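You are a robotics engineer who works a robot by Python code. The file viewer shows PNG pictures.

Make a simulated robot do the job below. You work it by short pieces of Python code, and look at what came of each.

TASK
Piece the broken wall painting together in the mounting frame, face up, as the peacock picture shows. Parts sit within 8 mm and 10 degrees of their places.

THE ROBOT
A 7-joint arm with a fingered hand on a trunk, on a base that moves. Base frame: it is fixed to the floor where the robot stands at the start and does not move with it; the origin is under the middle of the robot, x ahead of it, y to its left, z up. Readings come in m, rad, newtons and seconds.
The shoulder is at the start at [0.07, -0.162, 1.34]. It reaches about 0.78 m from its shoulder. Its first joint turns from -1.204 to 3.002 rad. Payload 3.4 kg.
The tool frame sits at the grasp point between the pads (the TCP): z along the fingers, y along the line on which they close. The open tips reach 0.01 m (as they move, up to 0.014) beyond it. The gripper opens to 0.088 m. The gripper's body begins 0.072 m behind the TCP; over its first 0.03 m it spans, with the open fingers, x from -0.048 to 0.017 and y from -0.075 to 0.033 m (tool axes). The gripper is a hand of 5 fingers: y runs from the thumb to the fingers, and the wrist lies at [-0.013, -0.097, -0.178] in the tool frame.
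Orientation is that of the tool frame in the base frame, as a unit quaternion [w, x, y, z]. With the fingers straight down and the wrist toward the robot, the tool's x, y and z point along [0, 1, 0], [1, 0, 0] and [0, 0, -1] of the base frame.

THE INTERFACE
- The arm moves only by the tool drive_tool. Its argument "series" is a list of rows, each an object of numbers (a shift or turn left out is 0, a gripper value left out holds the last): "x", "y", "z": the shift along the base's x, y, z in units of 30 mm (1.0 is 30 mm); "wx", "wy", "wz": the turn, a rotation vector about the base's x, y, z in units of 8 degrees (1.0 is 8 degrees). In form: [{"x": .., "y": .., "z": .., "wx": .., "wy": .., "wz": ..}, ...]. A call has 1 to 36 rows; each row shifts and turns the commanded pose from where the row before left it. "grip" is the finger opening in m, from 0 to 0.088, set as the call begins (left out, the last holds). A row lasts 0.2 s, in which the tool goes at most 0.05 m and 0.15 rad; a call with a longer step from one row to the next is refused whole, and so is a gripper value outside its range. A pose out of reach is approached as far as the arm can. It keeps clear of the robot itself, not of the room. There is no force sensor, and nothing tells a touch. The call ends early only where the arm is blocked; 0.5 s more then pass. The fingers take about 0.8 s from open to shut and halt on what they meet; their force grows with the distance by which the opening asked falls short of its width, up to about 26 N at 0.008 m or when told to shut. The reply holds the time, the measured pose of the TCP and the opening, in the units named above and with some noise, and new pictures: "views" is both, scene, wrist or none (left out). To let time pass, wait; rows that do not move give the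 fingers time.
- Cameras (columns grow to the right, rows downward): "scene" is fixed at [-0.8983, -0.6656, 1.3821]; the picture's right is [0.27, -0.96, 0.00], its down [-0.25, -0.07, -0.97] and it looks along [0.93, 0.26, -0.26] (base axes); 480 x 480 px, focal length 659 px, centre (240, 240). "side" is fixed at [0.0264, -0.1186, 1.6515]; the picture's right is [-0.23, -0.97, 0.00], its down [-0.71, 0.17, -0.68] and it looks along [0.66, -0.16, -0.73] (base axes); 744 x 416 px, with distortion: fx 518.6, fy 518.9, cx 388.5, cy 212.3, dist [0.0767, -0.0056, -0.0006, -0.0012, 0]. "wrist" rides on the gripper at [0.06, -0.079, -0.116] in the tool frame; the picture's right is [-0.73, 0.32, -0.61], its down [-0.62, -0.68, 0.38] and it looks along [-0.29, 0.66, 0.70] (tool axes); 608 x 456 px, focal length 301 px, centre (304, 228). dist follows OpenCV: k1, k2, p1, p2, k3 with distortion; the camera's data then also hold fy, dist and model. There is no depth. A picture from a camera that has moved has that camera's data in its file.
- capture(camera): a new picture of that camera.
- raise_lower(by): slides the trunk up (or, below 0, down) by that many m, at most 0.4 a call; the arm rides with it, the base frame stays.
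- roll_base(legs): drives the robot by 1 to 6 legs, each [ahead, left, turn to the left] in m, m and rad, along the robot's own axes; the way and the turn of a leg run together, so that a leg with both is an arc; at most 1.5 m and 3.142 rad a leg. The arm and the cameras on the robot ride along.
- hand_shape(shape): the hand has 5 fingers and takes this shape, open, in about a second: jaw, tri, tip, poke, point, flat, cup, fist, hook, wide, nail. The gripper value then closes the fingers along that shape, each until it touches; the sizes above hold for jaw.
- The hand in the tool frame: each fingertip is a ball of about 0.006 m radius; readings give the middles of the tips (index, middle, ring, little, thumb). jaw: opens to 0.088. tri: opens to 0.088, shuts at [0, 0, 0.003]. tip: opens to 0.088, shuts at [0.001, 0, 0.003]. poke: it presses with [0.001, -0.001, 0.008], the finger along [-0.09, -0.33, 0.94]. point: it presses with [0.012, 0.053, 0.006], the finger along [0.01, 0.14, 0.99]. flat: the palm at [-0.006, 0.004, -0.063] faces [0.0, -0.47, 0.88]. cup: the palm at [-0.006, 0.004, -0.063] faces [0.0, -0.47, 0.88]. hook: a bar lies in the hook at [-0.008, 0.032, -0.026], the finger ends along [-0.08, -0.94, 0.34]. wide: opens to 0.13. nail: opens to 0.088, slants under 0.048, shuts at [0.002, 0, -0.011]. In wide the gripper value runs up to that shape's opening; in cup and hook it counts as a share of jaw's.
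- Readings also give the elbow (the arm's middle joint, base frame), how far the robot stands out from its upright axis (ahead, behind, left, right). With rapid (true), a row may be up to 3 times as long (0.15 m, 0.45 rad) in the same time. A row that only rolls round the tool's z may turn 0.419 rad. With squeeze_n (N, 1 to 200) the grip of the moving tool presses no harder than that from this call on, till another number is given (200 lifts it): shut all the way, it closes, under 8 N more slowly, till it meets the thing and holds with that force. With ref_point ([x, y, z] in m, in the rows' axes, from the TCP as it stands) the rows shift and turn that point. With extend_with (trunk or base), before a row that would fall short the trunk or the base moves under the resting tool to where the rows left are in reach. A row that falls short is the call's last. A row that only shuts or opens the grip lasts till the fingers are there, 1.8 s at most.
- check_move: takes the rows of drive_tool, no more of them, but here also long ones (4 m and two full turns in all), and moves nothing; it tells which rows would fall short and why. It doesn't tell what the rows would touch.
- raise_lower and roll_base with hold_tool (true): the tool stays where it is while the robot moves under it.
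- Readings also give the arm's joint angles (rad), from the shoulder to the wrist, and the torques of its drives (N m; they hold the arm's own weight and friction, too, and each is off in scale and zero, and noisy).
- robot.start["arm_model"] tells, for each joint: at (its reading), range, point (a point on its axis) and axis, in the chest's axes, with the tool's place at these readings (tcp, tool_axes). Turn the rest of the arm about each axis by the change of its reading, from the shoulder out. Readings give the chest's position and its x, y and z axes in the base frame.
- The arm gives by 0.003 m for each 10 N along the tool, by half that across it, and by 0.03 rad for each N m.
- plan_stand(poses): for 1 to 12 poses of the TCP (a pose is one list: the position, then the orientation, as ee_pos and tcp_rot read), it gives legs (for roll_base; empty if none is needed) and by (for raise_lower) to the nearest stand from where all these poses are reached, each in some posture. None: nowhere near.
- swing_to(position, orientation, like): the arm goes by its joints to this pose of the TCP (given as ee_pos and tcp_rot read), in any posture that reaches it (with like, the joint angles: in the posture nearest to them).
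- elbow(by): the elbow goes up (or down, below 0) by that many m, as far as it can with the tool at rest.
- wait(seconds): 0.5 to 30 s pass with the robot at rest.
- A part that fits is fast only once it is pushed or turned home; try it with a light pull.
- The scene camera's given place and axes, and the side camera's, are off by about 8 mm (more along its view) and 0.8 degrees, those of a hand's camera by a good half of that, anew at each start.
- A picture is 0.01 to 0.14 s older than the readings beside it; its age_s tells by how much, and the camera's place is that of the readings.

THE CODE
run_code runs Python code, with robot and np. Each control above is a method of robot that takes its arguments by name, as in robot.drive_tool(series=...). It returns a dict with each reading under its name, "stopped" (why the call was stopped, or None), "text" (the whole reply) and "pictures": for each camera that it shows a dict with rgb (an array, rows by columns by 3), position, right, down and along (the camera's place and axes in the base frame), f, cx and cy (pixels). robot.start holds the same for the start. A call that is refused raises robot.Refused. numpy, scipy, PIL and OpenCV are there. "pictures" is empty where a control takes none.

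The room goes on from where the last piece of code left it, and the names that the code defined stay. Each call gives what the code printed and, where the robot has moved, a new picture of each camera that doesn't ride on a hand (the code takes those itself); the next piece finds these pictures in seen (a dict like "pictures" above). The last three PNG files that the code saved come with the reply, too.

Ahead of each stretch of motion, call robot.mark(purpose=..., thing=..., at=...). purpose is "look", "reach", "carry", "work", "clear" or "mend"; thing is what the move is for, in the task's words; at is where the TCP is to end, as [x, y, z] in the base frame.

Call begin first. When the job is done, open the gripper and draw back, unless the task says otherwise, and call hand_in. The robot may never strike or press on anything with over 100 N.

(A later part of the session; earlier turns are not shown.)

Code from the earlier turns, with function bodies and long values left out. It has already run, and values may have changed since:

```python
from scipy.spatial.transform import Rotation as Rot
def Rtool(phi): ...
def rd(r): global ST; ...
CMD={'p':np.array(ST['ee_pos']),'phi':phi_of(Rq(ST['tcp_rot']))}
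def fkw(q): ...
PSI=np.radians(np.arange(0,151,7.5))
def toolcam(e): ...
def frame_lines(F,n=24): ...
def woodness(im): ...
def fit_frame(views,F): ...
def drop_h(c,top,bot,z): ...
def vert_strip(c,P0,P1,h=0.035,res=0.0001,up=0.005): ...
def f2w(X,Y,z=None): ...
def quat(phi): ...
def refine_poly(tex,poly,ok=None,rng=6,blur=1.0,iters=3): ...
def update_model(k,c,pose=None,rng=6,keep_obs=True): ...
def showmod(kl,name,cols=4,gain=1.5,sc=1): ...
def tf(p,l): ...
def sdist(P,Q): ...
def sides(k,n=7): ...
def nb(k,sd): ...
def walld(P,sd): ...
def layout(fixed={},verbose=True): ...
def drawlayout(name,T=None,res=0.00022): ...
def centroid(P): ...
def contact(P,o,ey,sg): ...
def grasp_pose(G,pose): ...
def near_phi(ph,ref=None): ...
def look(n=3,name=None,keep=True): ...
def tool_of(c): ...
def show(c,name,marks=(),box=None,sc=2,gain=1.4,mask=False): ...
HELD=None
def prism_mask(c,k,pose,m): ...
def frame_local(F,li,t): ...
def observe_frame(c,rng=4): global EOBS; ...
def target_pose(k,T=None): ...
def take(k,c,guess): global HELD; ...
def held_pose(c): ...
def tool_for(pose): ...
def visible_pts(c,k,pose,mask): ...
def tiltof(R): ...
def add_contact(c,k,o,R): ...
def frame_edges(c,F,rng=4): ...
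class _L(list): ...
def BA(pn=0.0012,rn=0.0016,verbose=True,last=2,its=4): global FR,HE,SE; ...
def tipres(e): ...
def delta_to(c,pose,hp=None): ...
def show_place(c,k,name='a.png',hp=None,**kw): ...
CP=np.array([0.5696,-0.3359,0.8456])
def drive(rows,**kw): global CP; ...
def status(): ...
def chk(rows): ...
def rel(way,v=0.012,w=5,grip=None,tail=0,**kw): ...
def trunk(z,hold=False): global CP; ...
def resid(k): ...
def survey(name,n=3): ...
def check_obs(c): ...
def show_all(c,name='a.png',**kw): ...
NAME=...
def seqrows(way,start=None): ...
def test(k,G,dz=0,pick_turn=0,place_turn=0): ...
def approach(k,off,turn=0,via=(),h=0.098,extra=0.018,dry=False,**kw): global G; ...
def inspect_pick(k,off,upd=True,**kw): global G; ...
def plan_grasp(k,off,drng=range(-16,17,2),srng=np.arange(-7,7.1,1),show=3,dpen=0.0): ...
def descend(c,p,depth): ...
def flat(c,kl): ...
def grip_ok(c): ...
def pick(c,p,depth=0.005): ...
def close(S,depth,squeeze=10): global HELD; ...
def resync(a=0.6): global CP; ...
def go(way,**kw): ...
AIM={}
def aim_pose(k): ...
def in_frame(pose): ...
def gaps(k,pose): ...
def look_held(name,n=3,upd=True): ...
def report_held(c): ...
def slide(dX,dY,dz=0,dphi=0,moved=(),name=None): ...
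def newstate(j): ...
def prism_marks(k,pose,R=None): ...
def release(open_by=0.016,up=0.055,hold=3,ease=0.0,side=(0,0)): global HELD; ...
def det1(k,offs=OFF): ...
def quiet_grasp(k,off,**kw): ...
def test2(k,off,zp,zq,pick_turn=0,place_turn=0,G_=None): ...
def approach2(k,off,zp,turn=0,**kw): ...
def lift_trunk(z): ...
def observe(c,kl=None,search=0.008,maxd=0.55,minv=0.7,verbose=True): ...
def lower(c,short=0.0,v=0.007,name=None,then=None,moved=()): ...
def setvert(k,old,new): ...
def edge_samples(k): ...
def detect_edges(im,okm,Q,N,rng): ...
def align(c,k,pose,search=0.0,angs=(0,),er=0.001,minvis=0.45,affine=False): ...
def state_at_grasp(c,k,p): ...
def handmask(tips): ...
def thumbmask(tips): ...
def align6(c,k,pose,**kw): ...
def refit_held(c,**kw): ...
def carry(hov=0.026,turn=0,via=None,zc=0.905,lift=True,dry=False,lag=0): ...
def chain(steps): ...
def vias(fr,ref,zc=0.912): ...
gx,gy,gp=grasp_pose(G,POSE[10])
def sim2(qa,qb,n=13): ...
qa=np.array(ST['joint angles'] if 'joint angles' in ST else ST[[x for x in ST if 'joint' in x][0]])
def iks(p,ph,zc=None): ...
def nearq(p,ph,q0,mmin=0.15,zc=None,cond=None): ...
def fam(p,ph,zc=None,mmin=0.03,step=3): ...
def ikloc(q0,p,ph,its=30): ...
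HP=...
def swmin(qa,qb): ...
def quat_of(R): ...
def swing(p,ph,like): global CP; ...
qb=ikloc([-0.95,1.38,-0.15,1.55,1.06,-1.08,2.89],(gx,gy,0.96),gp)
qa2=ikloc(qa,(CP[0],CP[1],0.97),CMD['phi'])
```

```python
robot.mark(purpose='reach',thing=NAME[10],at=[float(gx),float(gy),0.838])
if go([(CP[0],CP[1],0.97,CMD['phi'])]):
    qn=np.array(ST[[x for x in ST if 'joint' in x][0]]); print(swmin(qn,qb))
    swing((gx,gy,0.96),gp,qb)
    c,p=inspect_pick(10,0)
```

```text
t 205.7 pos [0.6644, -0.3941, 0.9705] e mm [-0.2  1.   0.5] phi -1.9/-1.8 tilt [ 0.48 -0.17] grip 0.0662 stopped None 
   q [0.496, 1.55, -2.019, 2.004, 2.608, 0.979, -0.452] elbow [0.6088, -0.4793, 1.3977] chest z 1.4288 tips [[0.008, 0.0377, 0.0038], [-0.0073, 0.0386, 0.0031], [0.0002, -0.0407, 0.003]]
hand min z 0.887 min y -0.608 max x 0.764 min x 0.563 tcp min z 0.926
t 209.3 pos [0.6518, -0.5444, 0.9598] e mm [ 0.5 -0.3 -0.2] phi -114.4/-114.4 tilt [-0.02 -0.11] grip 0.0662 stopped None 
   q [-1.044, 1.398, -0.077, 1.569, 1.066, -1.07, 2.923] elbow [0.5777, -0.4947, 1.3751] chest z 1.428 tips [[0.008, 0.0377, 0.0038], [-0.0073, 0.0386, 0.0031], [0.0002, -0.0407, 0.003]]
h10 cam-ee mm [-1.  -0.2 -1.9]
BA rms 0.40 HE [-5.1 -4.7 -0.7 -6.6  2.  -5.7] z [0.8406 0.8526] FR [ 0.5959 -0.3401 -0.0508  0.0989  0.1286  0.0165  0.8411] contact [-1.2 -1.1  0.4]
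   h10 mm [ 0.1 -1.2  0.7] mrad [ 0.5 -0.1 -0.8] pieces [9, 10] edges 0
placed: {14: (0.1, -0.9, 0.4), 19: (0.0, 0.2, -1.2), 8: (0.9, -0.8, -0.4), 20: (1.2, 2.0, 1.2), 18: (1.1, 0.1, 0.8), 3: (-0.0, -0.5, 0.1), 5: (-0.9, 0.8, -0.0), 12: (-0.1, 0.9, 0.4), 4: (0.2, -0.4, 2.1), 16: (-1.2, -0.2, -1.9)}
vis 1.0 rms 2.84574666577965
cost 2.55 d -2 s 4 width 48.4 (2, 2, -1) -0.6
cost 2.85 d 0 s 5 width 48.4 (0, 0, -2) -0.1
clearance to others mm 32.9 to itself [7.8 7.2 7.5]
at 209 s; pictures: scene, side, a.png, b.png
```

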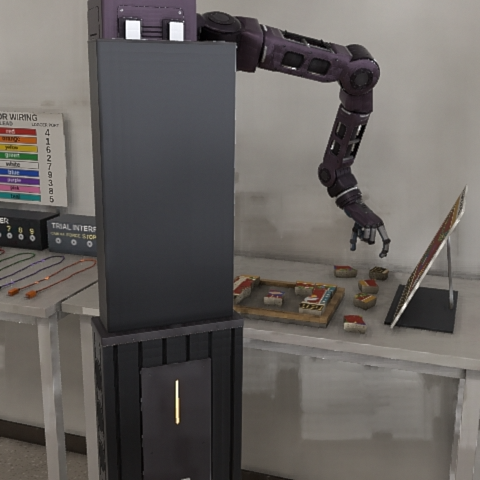

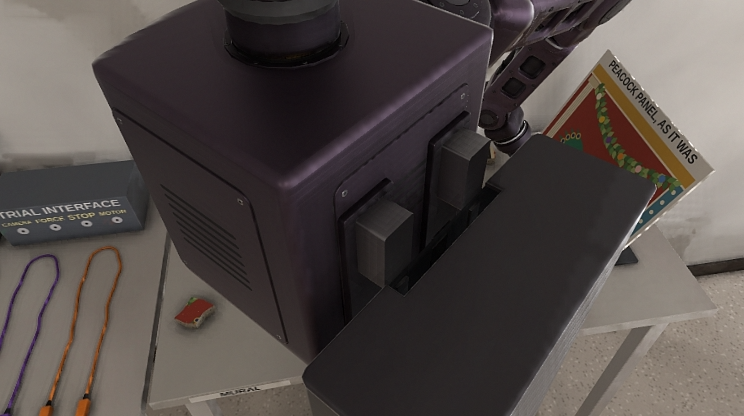

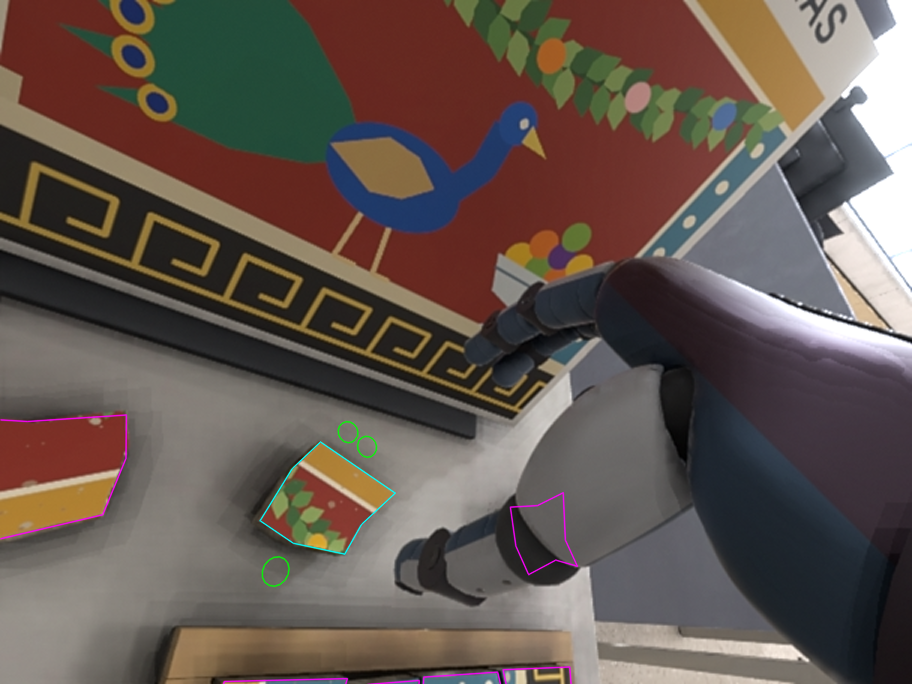

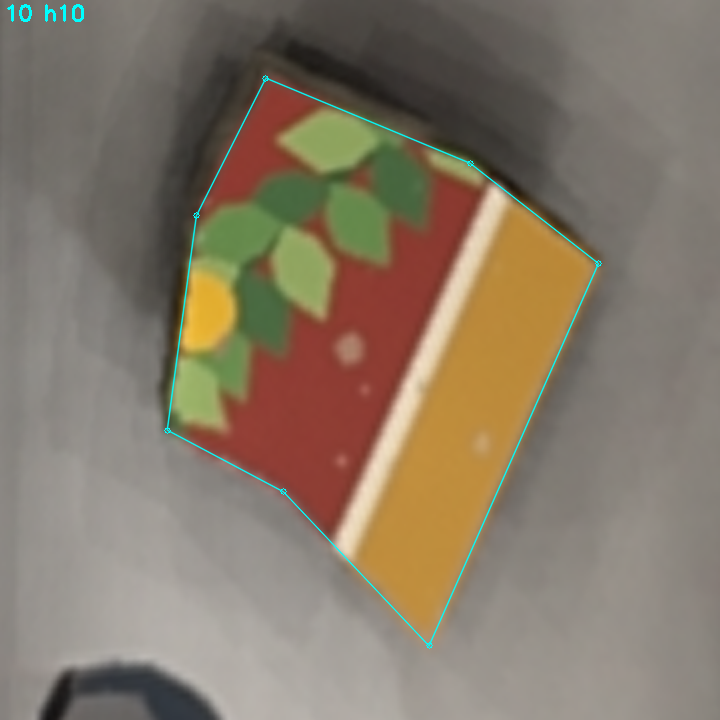

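```python
ok=pick(c,p,0.0045); print(ok)
print(gaps(10,target_pose(10)))
```

```text
descend [ 0.002   0.0006 -0.1202] -2.2991057223065354
t 212.0 pos [0.6514, -0.5444, 0.8391] e mm [-2.2 -0.7 -0.6] phi -116.7/-116.7 tilt [ 0. -0.] grip 0.0662 stopped None 
   q [-0.33, 0.913, -0.379, 0.949, 0.777, -1.127, 2.592] elbow [0.5329, -0.448, 1.2316] chest z 1.428 tips [[0.008, 0.0377, 0.0038], [-0.0073, 0.0386, 0.0031], [0.0002, -0.0407, 0.003]]
g10 cam-ee mm [ 0.6  0.5 -0.2]
at grasp: offset in tool mm [ 0.3 -0.9] depth [6.1 5.4 5.6] gap [9.1 9.3 9.2] tilt [0.1 0.2] rms 2.9 vis 0.78
t 214.1 pos [0.6526, -0.544, 0.8402] e mm [-1.  -0.3  0.5] phi -116.7/-116.7 tilt [ 0. -0.] grip 0.0433 stopped None 
   q [-0.332, 0.913, -0.379, 0.953, 0.777, -1.127, 2.595] elbow [0.5329, -0.448, 1.2316] chest z 1.428 tips [[0.0068, 0.0272, 0.0035], [-0.0074, 0.027, 0.0033], [-0.0004, -0.0286, 0.0032]]
c10 cam-ee mm [-0.9  0.1 -1.4]
held: shift in tool [0.1 0.  1. ] turn 2.1 depth [4.9 4.8 4.5] gap [-2.  -2.3 -2.2] tilt [ 0.3 -0.2] rms 3.9 vis 0.73
True
{12: 4.5, 4: 1.7, 'top': 1.7}
at 214 s; pictures: scene, side, a.png
```

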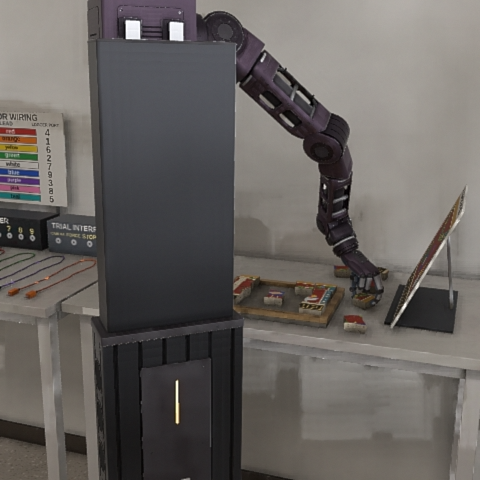

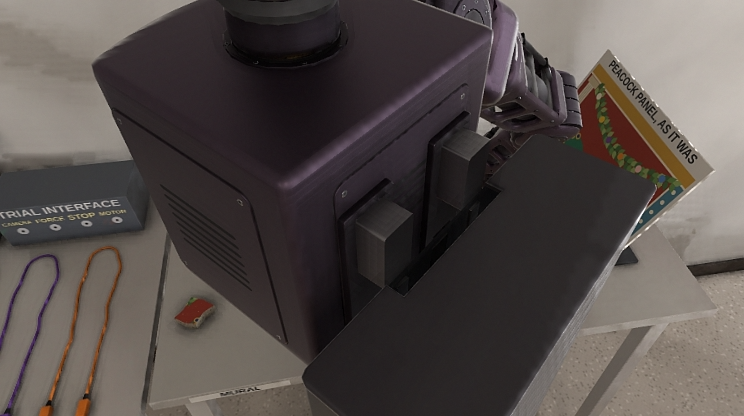

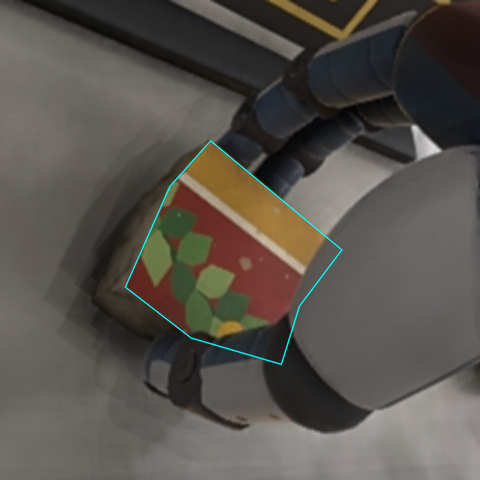

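```python
AIM[10]=(0.3,0.1,0)
def precheck(turn=0,via=None,zc=0.905,dz=0.0):
    k=HELD['k']; tg,ph=tool_for(aim_pose(k)); ph=near_phi(ph)+turn
    way=[(CP[0],CP[1],CP[2]+0.035-dz,CMD['phi'])]+(list(via) if via else [((CP[0]+tg[0])/2,(CP[1]+tg[1])/2,zc-dz,(CMD['phi']+ph)/2)])+[(tg[0],tg[1],tg[2]+0.04-dz,ph),(tg[0],tg[1],tg[2]-dz,ph),(tg[0],tg[1],tg[2]+0.055-dz,ph)]
    t=robot.check_move(series=seqrows(way))['text'].split('\n')[0][:200]; print('phi -> %.0f'%ph,t); return t.startswith('every')
if precheck() and carry(0.026):
    c=look_held('p10a'); show_place(c,10)
```

```text
phi -> -3 every row is in reach
t 218.7 pos [0.6711, -0.2868, 0.8784] e mm [-1.6  0.4  1.2] phi -3.1/-2.9 tilt [-0.17 -0.16] grip 0.0428 stopped None 
   q [-0.307, 1.038, -0.813, 1.758, -0.318, -0.962, 2.082] elbow [0.551, -0.4572, 1.2594] chest z 1.4299 tips [[0.0077, 0.0279, 0.0023], [-0.0074, 0.027, 0.0033], [-0.0004, -0.0286, 0.0032]]
p10a cam-ee mm [ 2.2  0.1 -1.1]
BA rms 0.41 HE [-5.  -4.7 -0.7 -6.6  2.  -5.7] z [0.8406 0.8526] FR [ 0.5959 -0.3401 -0.0508  0.0989  0.1286  0.0165  0.8411] contact [-1.2 -1.1  0.4]
   p10a mm [ 0.5 -0.4  0.9] mrad [-1.4 -0.1  0.4] pieces [4, 8, 12, 16] edges 18
in hand: moved [ 0.3 -0.1  0.2] tilt [ 1. -0.] rms 4.9 vis 0.73 depth [3.3 4.6 4.3] gap [-1.2 -2.1 -2.2]
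held piece: offset from place X,Y [0.1 0.6] yaw -0.4 above seat 27.2 world tilt [0.2 1. ] gaps {12: 4.0, 4: 1.1, 'top': 1.7}
at 219 s; pictures: scene, side, a.png
```

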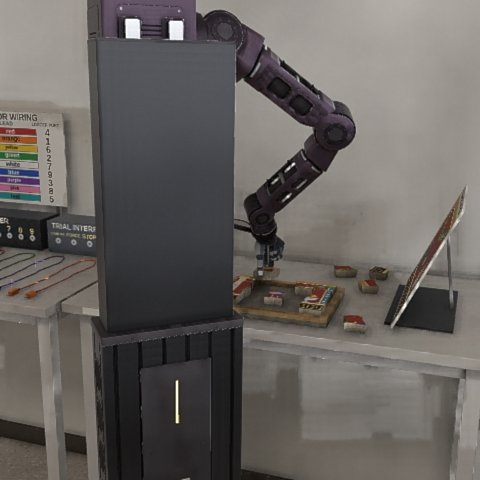

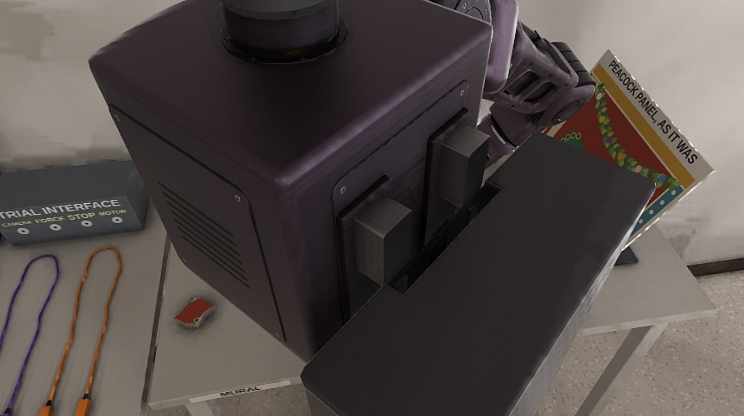

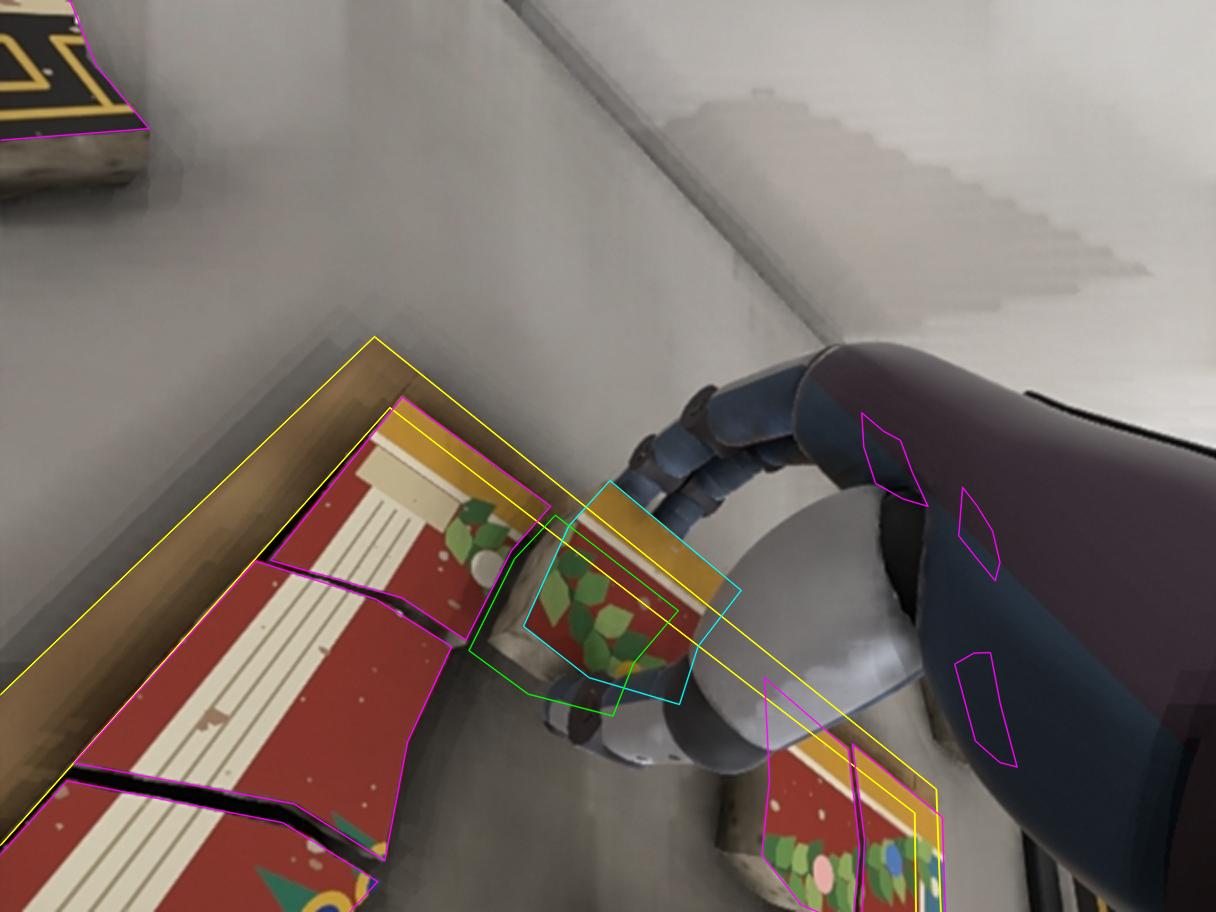

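```python
AIM[10]=(0.4,0.2,0.3)
c=lower(c,0.0008); show_place(c,10)
```

```text
lower [  0.2  -0.5 -26.4] 0.7 aimed gaps {12: 4.6, 4: 1.6, 'top': 1.2}
t 220.3 pos [0.6742, -0.2877, 0.8524] e mm [ 2.3 -0.3  0.9] phi -2.1/-2.2 tilt [ 0.16 -0.  ] grip 0.0426 stopped None 
   q [-0.288, 0.963, -0.819, 1.628, -0.377, -0.885, 2.087] elbow [0.5357, -0.4522, 1.2406] chest z 1.4303 tips [[0.0078, 0.0256, 0.0033], [-0.0074, 0.027, 0.0033], [0.0, -0.0307, 0.0026]]
p10b cam-ee mm [-0.  -0.1 -0.7]
BA rms 0.41 HE [-5.  -4.7 -0.7 -6.5  2.1 -5.8] z [0.8406 0.8526] FR [ 0.5959 -0.3401 -0.0507  0.0989  0.1286  0.0165  0.8411] contact [-1.2 -1.1  0.4]
   p10b mm [-0.5  0.1 -0.2] mrad [-2.5 -1.1  4.9] pieces [4, 8, 12, 16] edges 15
in hand: moved [ 0.5 -0.9 -1. ] tilt [0.8 0.3] rms 5.1 vis 0.75 depth [5.2 5.4 4.9] gap [-2.7 -1.3 -1. ]
held piece: offset from place X,Y [0.1 0.3] yaw 0.2 above seat 1.4 world tilt [0.2 0.7] gaps {12: 4.5, 4: 1.6, 'top': 1.6}
at 220 s; pictures: scene, side, a.png
```

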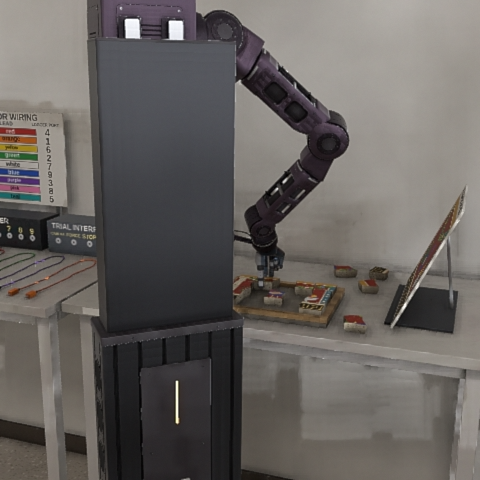

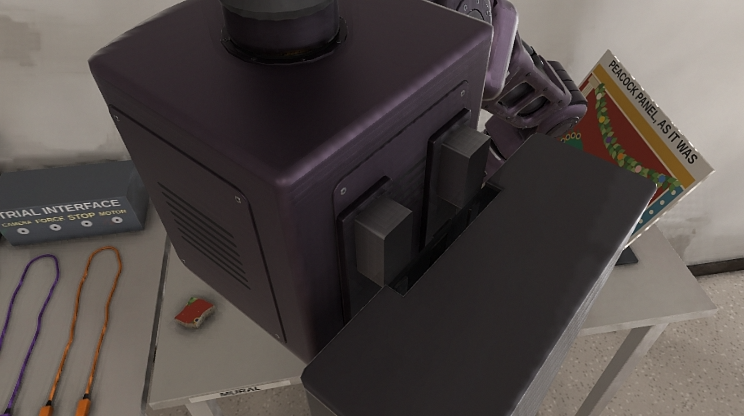

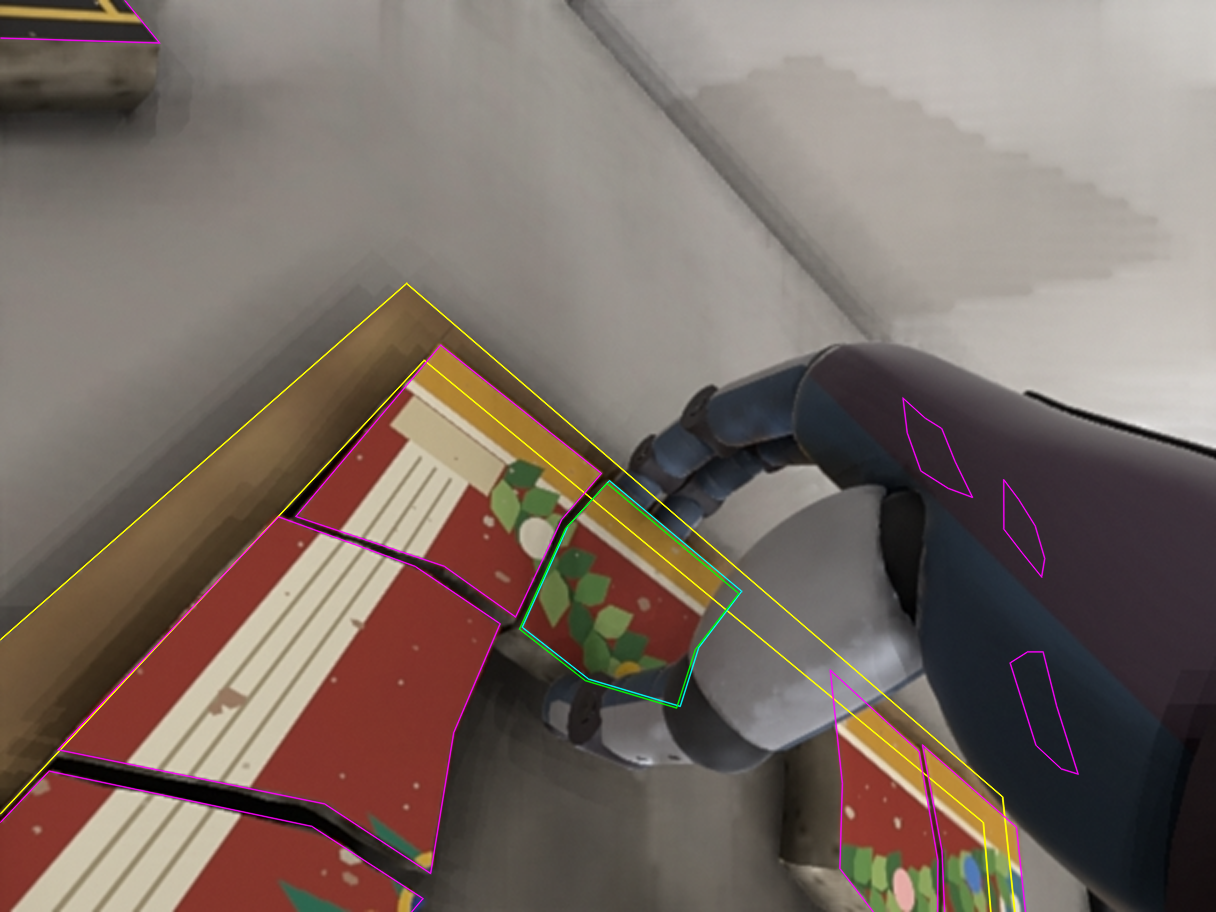

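```python
c=release(ease=0.0009,up=0.055); show_all(c)
for zp in (1.30,1.35,1.38): 
    for zq in (1.35,1.40): test2(9,180,zp,zq,0,360)
print(gaps(9,target_pose(9)))
```

```text
t 223.2 pos [0.6723, -0.2879, 0.9037] e mm [ 0.2 -0.2 -1.1] phi -2.1/-2.2 tilt [ 0.08 -0.08] grip 0.0593 stopped None 
   q [-0.33, 1.122, -0.812, 1.874, -0.291, -1.007, 2.093] elbow [0.5585, -0.4685, 1.2793] chest z 1.4301 tips [[0.0066, 0.0365, 0.003], [-0.0076, 0.0349, 0.0031], [-0.0008, -0.0361, 0.003]]
r10 cam-ee mm [ 1.1  0.5 -0.5]
BA rms 0.40 HE [-5.  -4.7 -0.7 -6.6  2.1 -5.8] z [0.8406 0.8525] FR [ 0.5959 -0.3401 -0.0508  0.0989  0.1286  0.0165  0.8411] contact [-1.2 -1.1  0.4]
   r10 mm [0.3 0.4 1.6] mrad [-0.2  0.4 -1.7] pieces [4, 8, 10, 12, 16] edges 26
placed: {14: (0.1, -0.9, 0.4), 19: (0.0, 0.3, -1.2), 8: (0.9, -0.8, -0.3), 20: (1.2, 2.0, 1.2), 18: (1.1, 0.1, 0.8), 3: (-0.1, -0.5, 0.1), 5: (-0.9, 0.9, -0.0), 12: (-0.2, 1.0, 0.5), 4: (0.2, -0.2, 2.1), 16: (-1.3, -0.3, -1.9), 10: (-0.9, 0.8, 0.7)}
  piece 10 dz mm -0.2 tilt [0.1 0.4] rms 1.7 vis 0.95
gaps {12: 3.9, 4: 1.0, 'top': 2.4}
9 trunk 1.3 1.35 phi -2 -> -76 -> 171 every row is in reach
9 trunk 1.3 1.4 phi -2 -> -76 -> 171 every row is in reach
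9 trunk 1.35 1.35 phi -2 -> -76 -> 171 every row is in reach
9 trunk 1.35 1.4 phi -2 -> -76 -> 171 every row is in reach
9 trunk 1.38 1.35 phi -2 -> -76 -> 171 every row is in reach
9 trunk 1.38 1.4 phi -2 -> -76 -> 171 every row is in reach
{16: 1.6, 10: 2.5, 'top': 2.0}
at 223 s; pictures: scene, side, a.png
```

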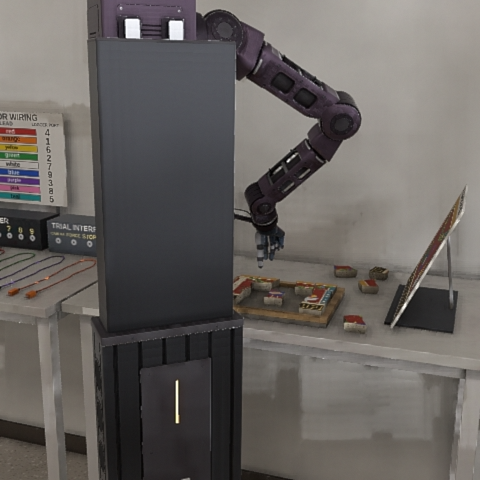

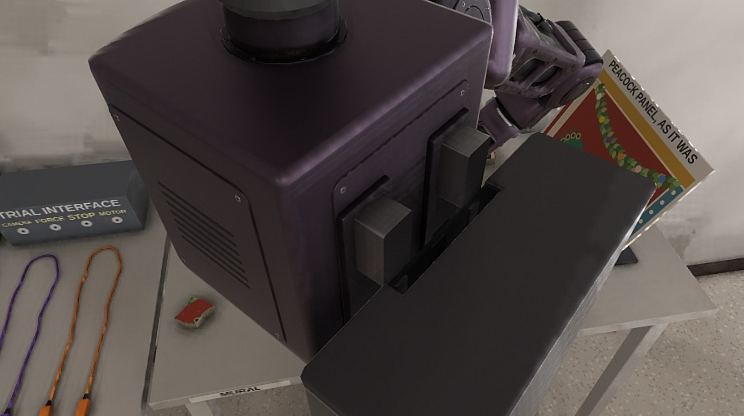

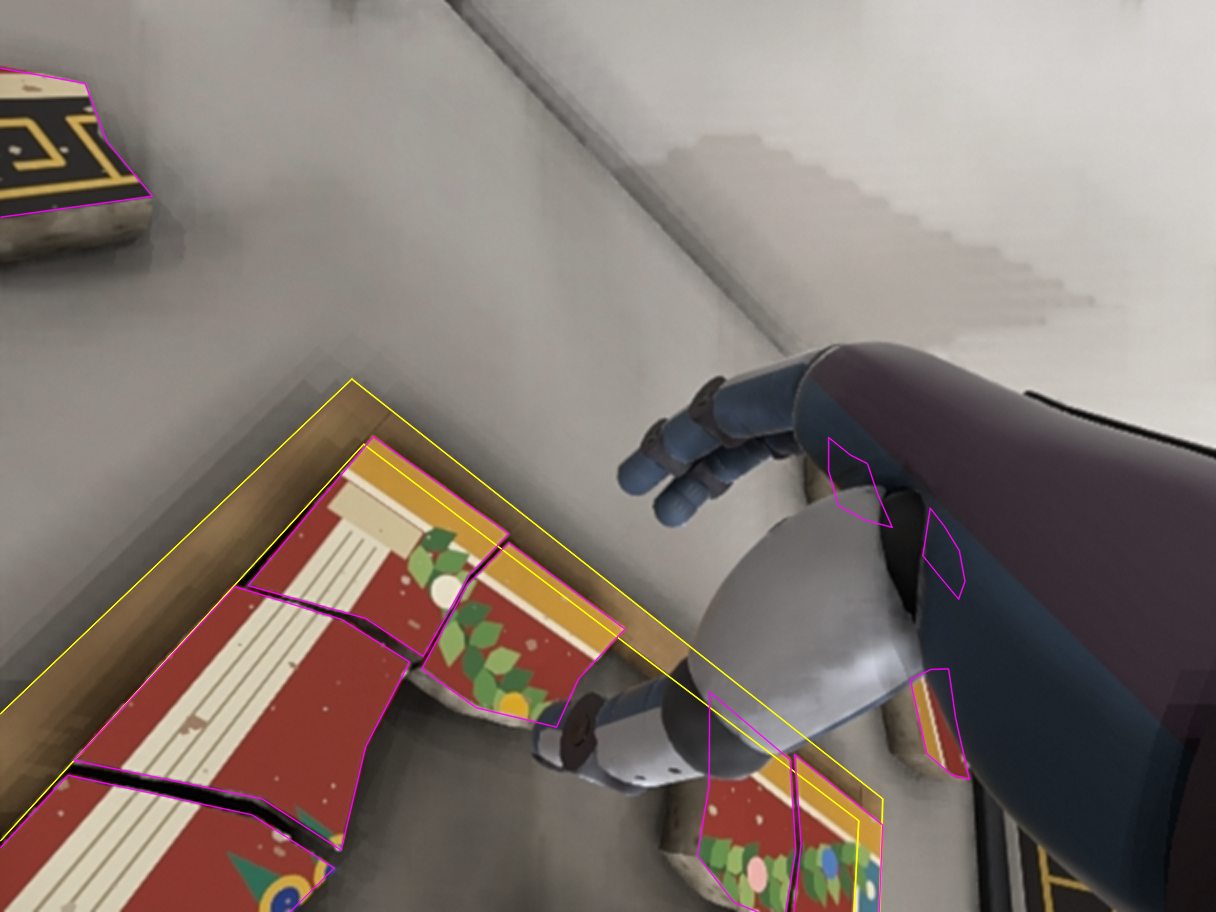

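```python
if approach2(9,180,1.35):
    c,p=inspect_pick(9,180)
```

```text
cost 1.25 d -6 s 0 width 41.7 (-7, 3, 7) -0.1
t 226.4 pos [0.7675, -0.5427, 1.0193] e mm [ 0.9 -0.2  0.6] phi -76.4/-76.4 tilt [-0.23 -0.03] grip 0.0602 stopped None 
   q [-0.59, 1.724, -0.672, 1.573, 0.908, -0.754, 2.656] elbow [0.6321, -0.459, 1.4441] chest z 1.431 tips [[0.0066, 0.0365, 0.003], [-0.0068, 0.0356, 0.0025], [-0.0002, -0.037, 0.0028]]
t 227.9 pos [0.7662, -0.5424, 0.9399] e mm [-0.9  0.2  1.9] phi -76.4/-76.4 tilt [-0.11 -0.01] grip 0.0602 stopped None 
   q [-0.586, 1.716, -0.67, 1.567, 0.902, -0.759, 2.651] elbow [0.6333, -0.4584, 1.3653] chest z 1.3512 tips [[0.0066, 0.0365, 0.003], [-0.0068, 0.0356, 0.0025], [-0.0002, -0.037, 0.0028]]
h9 cam-ee mm [-0.4 -0.3 -3.3]
BA rms 0.41 HE [-5.1 -4.7 -0.7 -6.5  2.1 -5.9] z [0.8406 0.8525] FR [ 0.5958 -0.3401 -0.0509  0.0989  0.1286  0.0165  0.8411] contact [-1.2 -1.1  0.4]
   h9 mm [ 1.9 -1.4  0.7] mrad [ 0.7  0.7 -0.7] pieces [7, 9] edges 0
placed: {14: (0.1, -0.9, 0.4), 19: (0.0, 0.3, -1.2), 8: (0.9, -0.8, -0.3), 20: (1.2, 2.0, 1.2), 18: (1.1, 0.1, 0.8), 3: (-0.0, -0.5, 0.1), 5: (-0.9, 0.9, -0.0), 12: (-0.2, 1.0, 0.5), 4: (0.2, -0.3, 2.1), 16: (-1.3, -0.3, -1.9), 10: (-0.9, 0.8, 0.7)}
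vis 1.0 rms 3.2963060825105988
cost 1.19 d -4 s -1 width 41.2 (-11, 3, 5) 0.2
cost 1.38 d -6 s 1 width 41.5 (-9, 5, 7) -0.0
clearance to others mm 71.0 to itself [ 9.6 10.   9.9]
at 228 s; pictures: scene, side, a.png, b.png
```

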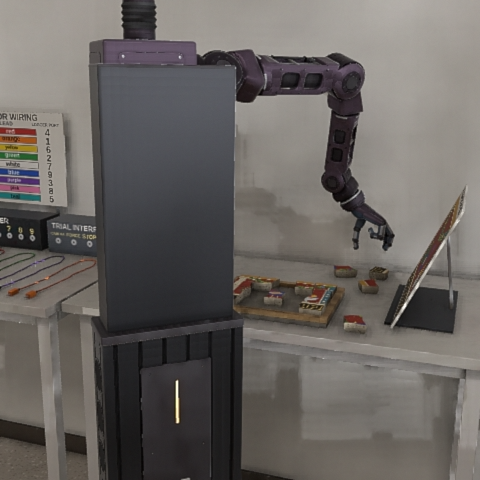

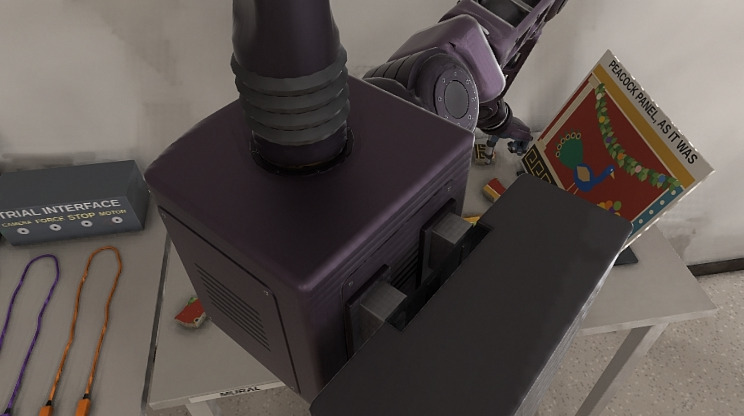

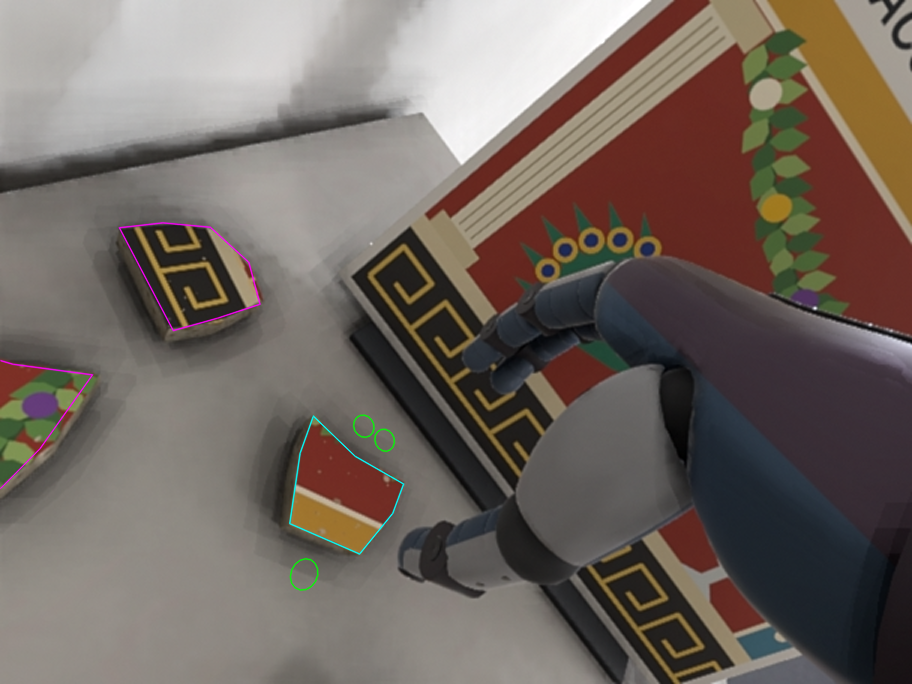

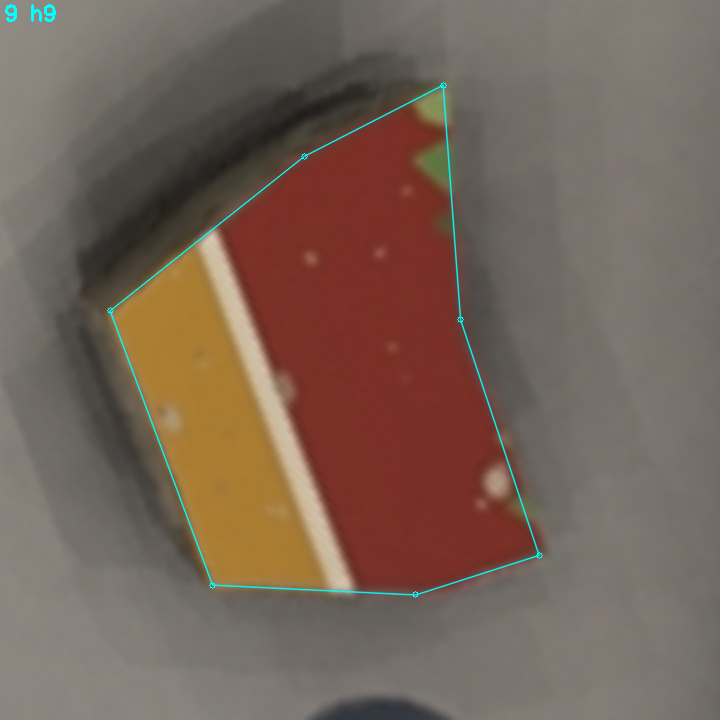

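```python
setvert(9,(540,555),(546,554)); setvert(9,(444,85),(449,85))
G=plan_grasp(9,180,show=2)
ok=pick(c,p,0.0048); print(ok)
print(gaps(9,target_pose(9)))
```

```text
cost 1.16 d -4 s -1 width 41.4 (-13, 5, 5) -0.0
cost 1.21 d -4 s 0 width 41.5 (-13, 5, 5) 0.3
descend [-0.0027  0.0012 -0.0997] 1.962716799742907
t 229.6 pos [0.7634, -0.5417, 0.8396] e mm [-0.5 -0.4  0.2] phi -74.7/-74.4 tilt [-0.05  0.34] grip 0.0602 stopped None 
   q [-0.363, 1.241, -0.565, 1.215, 0.661, -0.883, 2.344] elbow [0.578, -0.4737, 1.2382] chest z 1.3512 tips [[0.0066, 0.0365, 0.003], [-0.0068, 0.0356, 0.0025], [-0.0002, -0.037, 0.0028]]
g9 cam-ee mm [ 0.1 -1.3 -1.8]
at grasp: offset in tool mm [1.6 0.5] depth [5.4 4.9 4.7] gap [ 9.8  8.5 10.7] tilt [ 0.2 -0.3] rms 3.0 vis 0.87
t 231.6 pos [0.7636, -0.5419, 0.8397] e mm [-0.3 -0.6  0.3] phi -74.7/-74.4 tilt [0.07 0.36] grip 0.0356 stopped None 
   q [-0.365, 1.241, -0.565, 1.215, 0.661, -0.883, 2.346] elbow [0.578, -0.4737, 1.2382] chest z 1.3512 tips [[0.0073, 0.0234, 0.0034], [-0.007, 0.0233, 0.003], [0.0007, -0.0269, 0.003]]
c9 cam-ee mm [ 0.2 -1.4 -1.8]
held: shift in tool [ 0.1 -2.2 -0. ] turn 0.8 depth [5.6 5.2 5.2] gap [-1.  -1.4 -1.7] tilt [0.2 0.1] rms 4.2 vis 0.79
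True
{16: 1.6, 10: 2.8, 'top': 2.2}
at 232 s; pictures: scene, side, a.png
```

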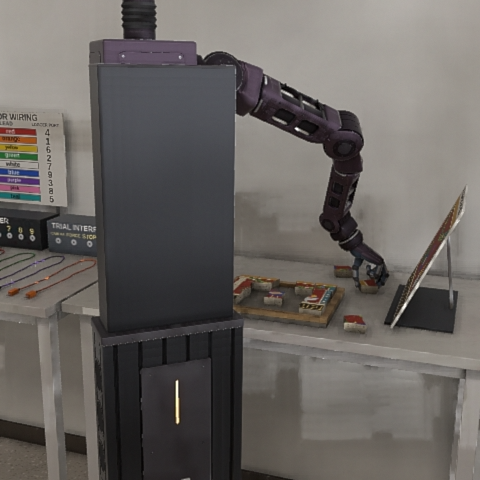

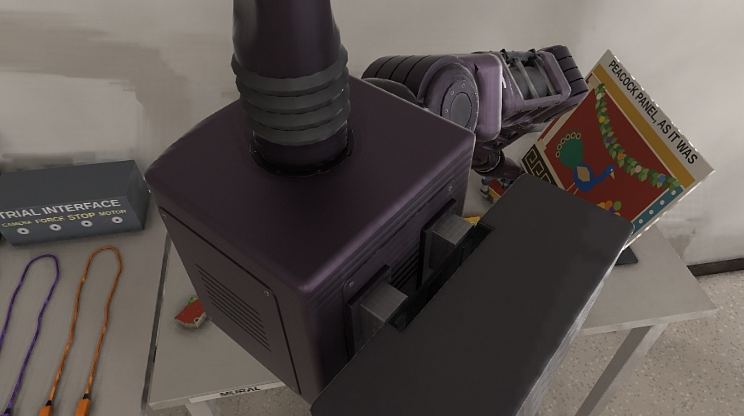

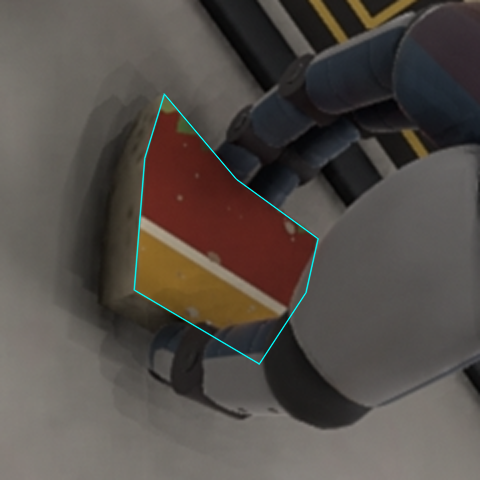

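```python
def carry(hov=0.026,turn=0,via=None,zc=0.905,lift=True,dry=False,lag=0,w=7.5):
    k=HELD['k']; tg,ph=tool_for(aim_pose(k)); ph=near_phi(ph)+turn
    if not dry: robot.mark(purpose='carry',thing=NAME[k],at=[float(x) for x in tg])
    way=[(CP[0],CP[1],CP[2]+0.035,CMD['phi'])] if lift else []
    way+=list(via) if via is not None else [((CP[0]+tg[0])/2,(CP[1]+tg[1])/2,zc,(CMD['phi']+ph)/2)]
    way+=[(tg[0],tg[1],tg[2]+hov+0.015,ph-lag*np.sign(ph-CMD['phi'])),(tg[0],tg[1],tg[2]+hov,ph)]
    return go(way,dry=dry,w=w)
AIM[9]=(-1.5,0.4,0)
print(gaps(9,aim_pose(9)))
precheck(turn=360,dz=0.045)
lift_trunk(1.395)
print(carry(0.026,lift=False,turn=360,lag=14,w=8.0,dry=True))
```

```text
{16: 2.2, 10: 2.9, 'top': 3.7}
phi -> 174 every row is in reach
t 232.8 pos [0.7633, -0.5426, 0.8817] e mm [-0.6 -1.3 -1.5] phi -74.7/-74.4 tilt [0.07 0.36] grip 0.0357 stopped None 
   q [-0.353, 1.257, -0.597, 1.223, 0.672, -0.876, 2.363] elbow [0.5826, -0.474, 1.2796] chest z 1.3933 tips [[0.0082, 0.0227, 0.0023], [-0.007, 0.0233, 0.003], [0.0007, -0.0269, 0.003]]
True
at 233 s; pictures: scene, side
```

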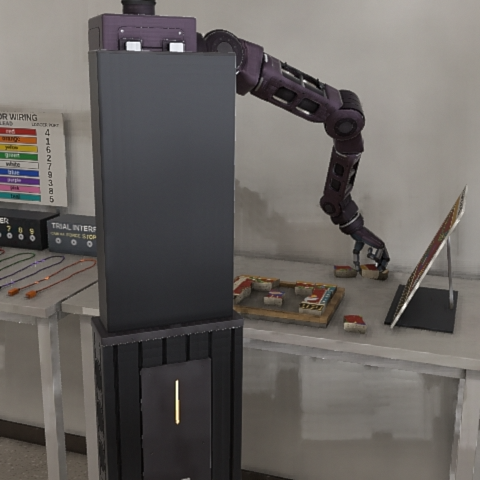

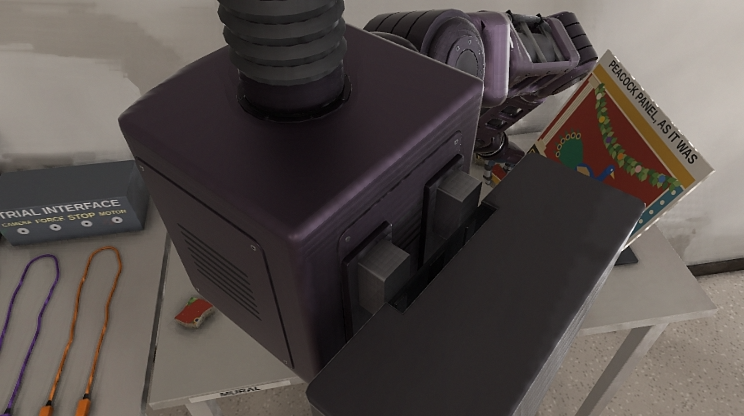

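```python
if carry(0.026,lift=False,turn=360,lag=14,w=8.0):
    c=look_held('p9a'); show_place(c,9)
```

```text
t 241.6 pos [0.6683, -0.3414, 0.8771] e mm [-0.  -0.2  0.7] phi 173.7/173.7 tilt [ 0.15 -0.17] grip 0.0357 stopped None 
   q [0.173, 1.162, -0.972, 1.26, -1.354, 1.25, 0.552] elbow [0.6143, -0.4275, 1.2528] chest z 1.3924 tips [[0.0083, 0.0217, 0.0025], [-0.0083, 0.0236, 0.0032], [-0.0001, -0.027, 0.0023]]
p9a cam-ee mm [-0.5  0.6 -1.5]
BA rms 0.44 HE [-5.1 -4.7 -0.7 -6.5  1.9 -5.8] z [0.8406 0.8525] FR [ 0.5958 -0.34   -0.0508  0.0989  0.1286  0.0165  0.8411] contact [-1.2 -1.1  0.4]
   p9a mm [-0.2 -0.9 -0.2] mrad [-2.2 -0.5  2. ] pieces [3, 4, 8, 14, 16, 18, 20] edges 49
misfits {20: (array([-0.7, -0.1]), np.float64(1.6), 2.3, np.float64(1.0))}
in hand: moved [ 0.9  0.1 -0.1] tilt [1.1 0.1] rms 4.8 vis 0.80 depth [4.7 5.7 4.7] gap [-2.8 -1.5 -1.3]
held piece: offset from place X,Y [-1.8 -0.8] yaw 0.1 above seat 26.0 world tilt [-0.4 -1. ] gaps {16: 0.9, 10: 4.1, 'top': 3.9}
at 242 s; pictures: scene, side, a.png
```

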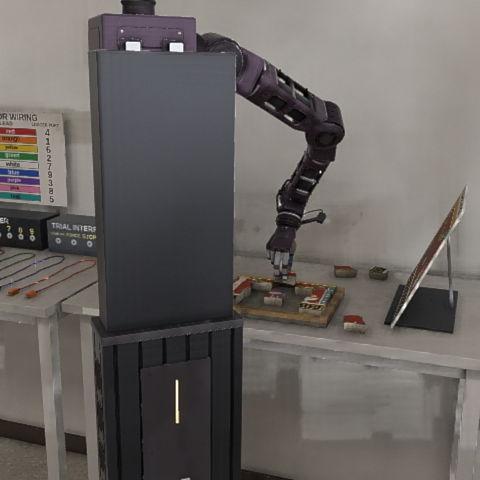

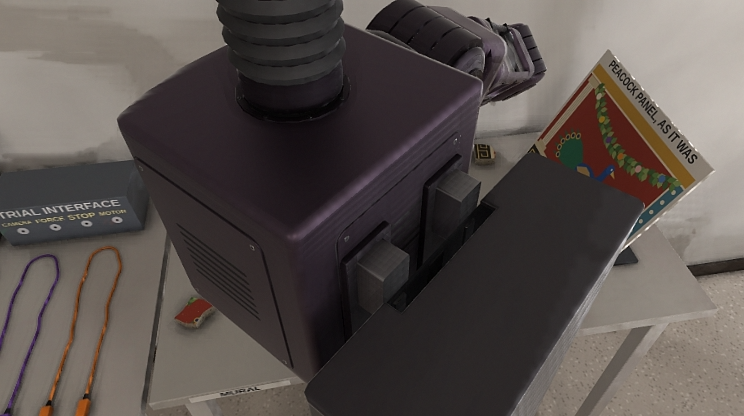

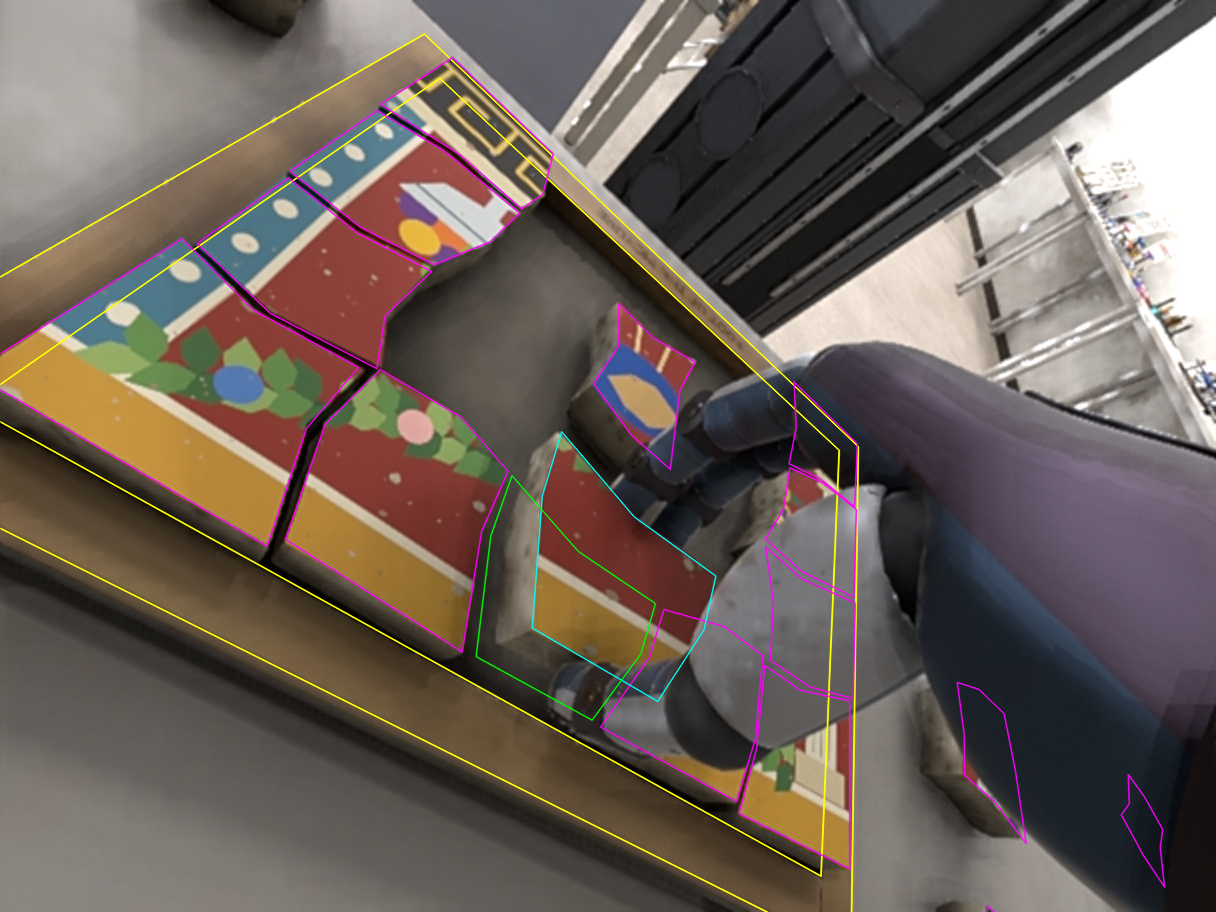

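```python
newstate(20)
AIM[9]=(-1.2,0.6,0)
c=lower(c,0.0015,then=(1.8,0)); show_place(c,9)
```

```text
lower [  0.7   1.3 -24.5] -0.1 aimed gaps {16: 2.3, 10: 2.7, 'top': 3.4}
t 243.1 pos [0.6703, -0.3387, 0.8531] e mm [-0.5  1.4  0.8] phi 173.4/173.5 tilt [0. 0.] grip 0.0362 stopped None 
   q [0.197, 1.075, -0.981, 1.126, -1.374, 1.258, 0.49] elbow [0.6137, -0.4105, 1.2358] chest z 1.3924 tips [[0.0071, 0.0222, 0.0036], [-0.0083, 0.0236, 0.0032], [0.0011, -0.0275, 0.0017]]
p9b cam-ee mm [-1.4  1.1 -1.2]
BA rms 0.44 HE [-5.1 -4.7 -0.7 -6.5  1.9 -5.8] z [0.8406 0.8526] FR [ 0.5958 -0.34   -0.0508  0.0989  0.1286  0.0165  0.8411] contact [-1.2 -1.1  0.4]
   p9b mm [ 0.4 -1.4 -0.5] mrad [-0.   0.3 -0.8] pieces [3, 4, 8, 14, 16, 18, 20] edges 42
in hand: moved [ 0.1 -0.1 -0.2] tilt [1.2 0.1] rms 4.8 vis 0.81 depth [6.  5.9 4.3] gap [-2.  -1.2 -1. ]
held piece: offset from place X,Y [0.1 0.7] yaw -0.7 above seat 1.6 world tilt [-0.3 -1.1] gaps {16: 2.5, 10: 2.1, 'top': 2.3}
at 243 s; pictures: scene, side, a.png
```

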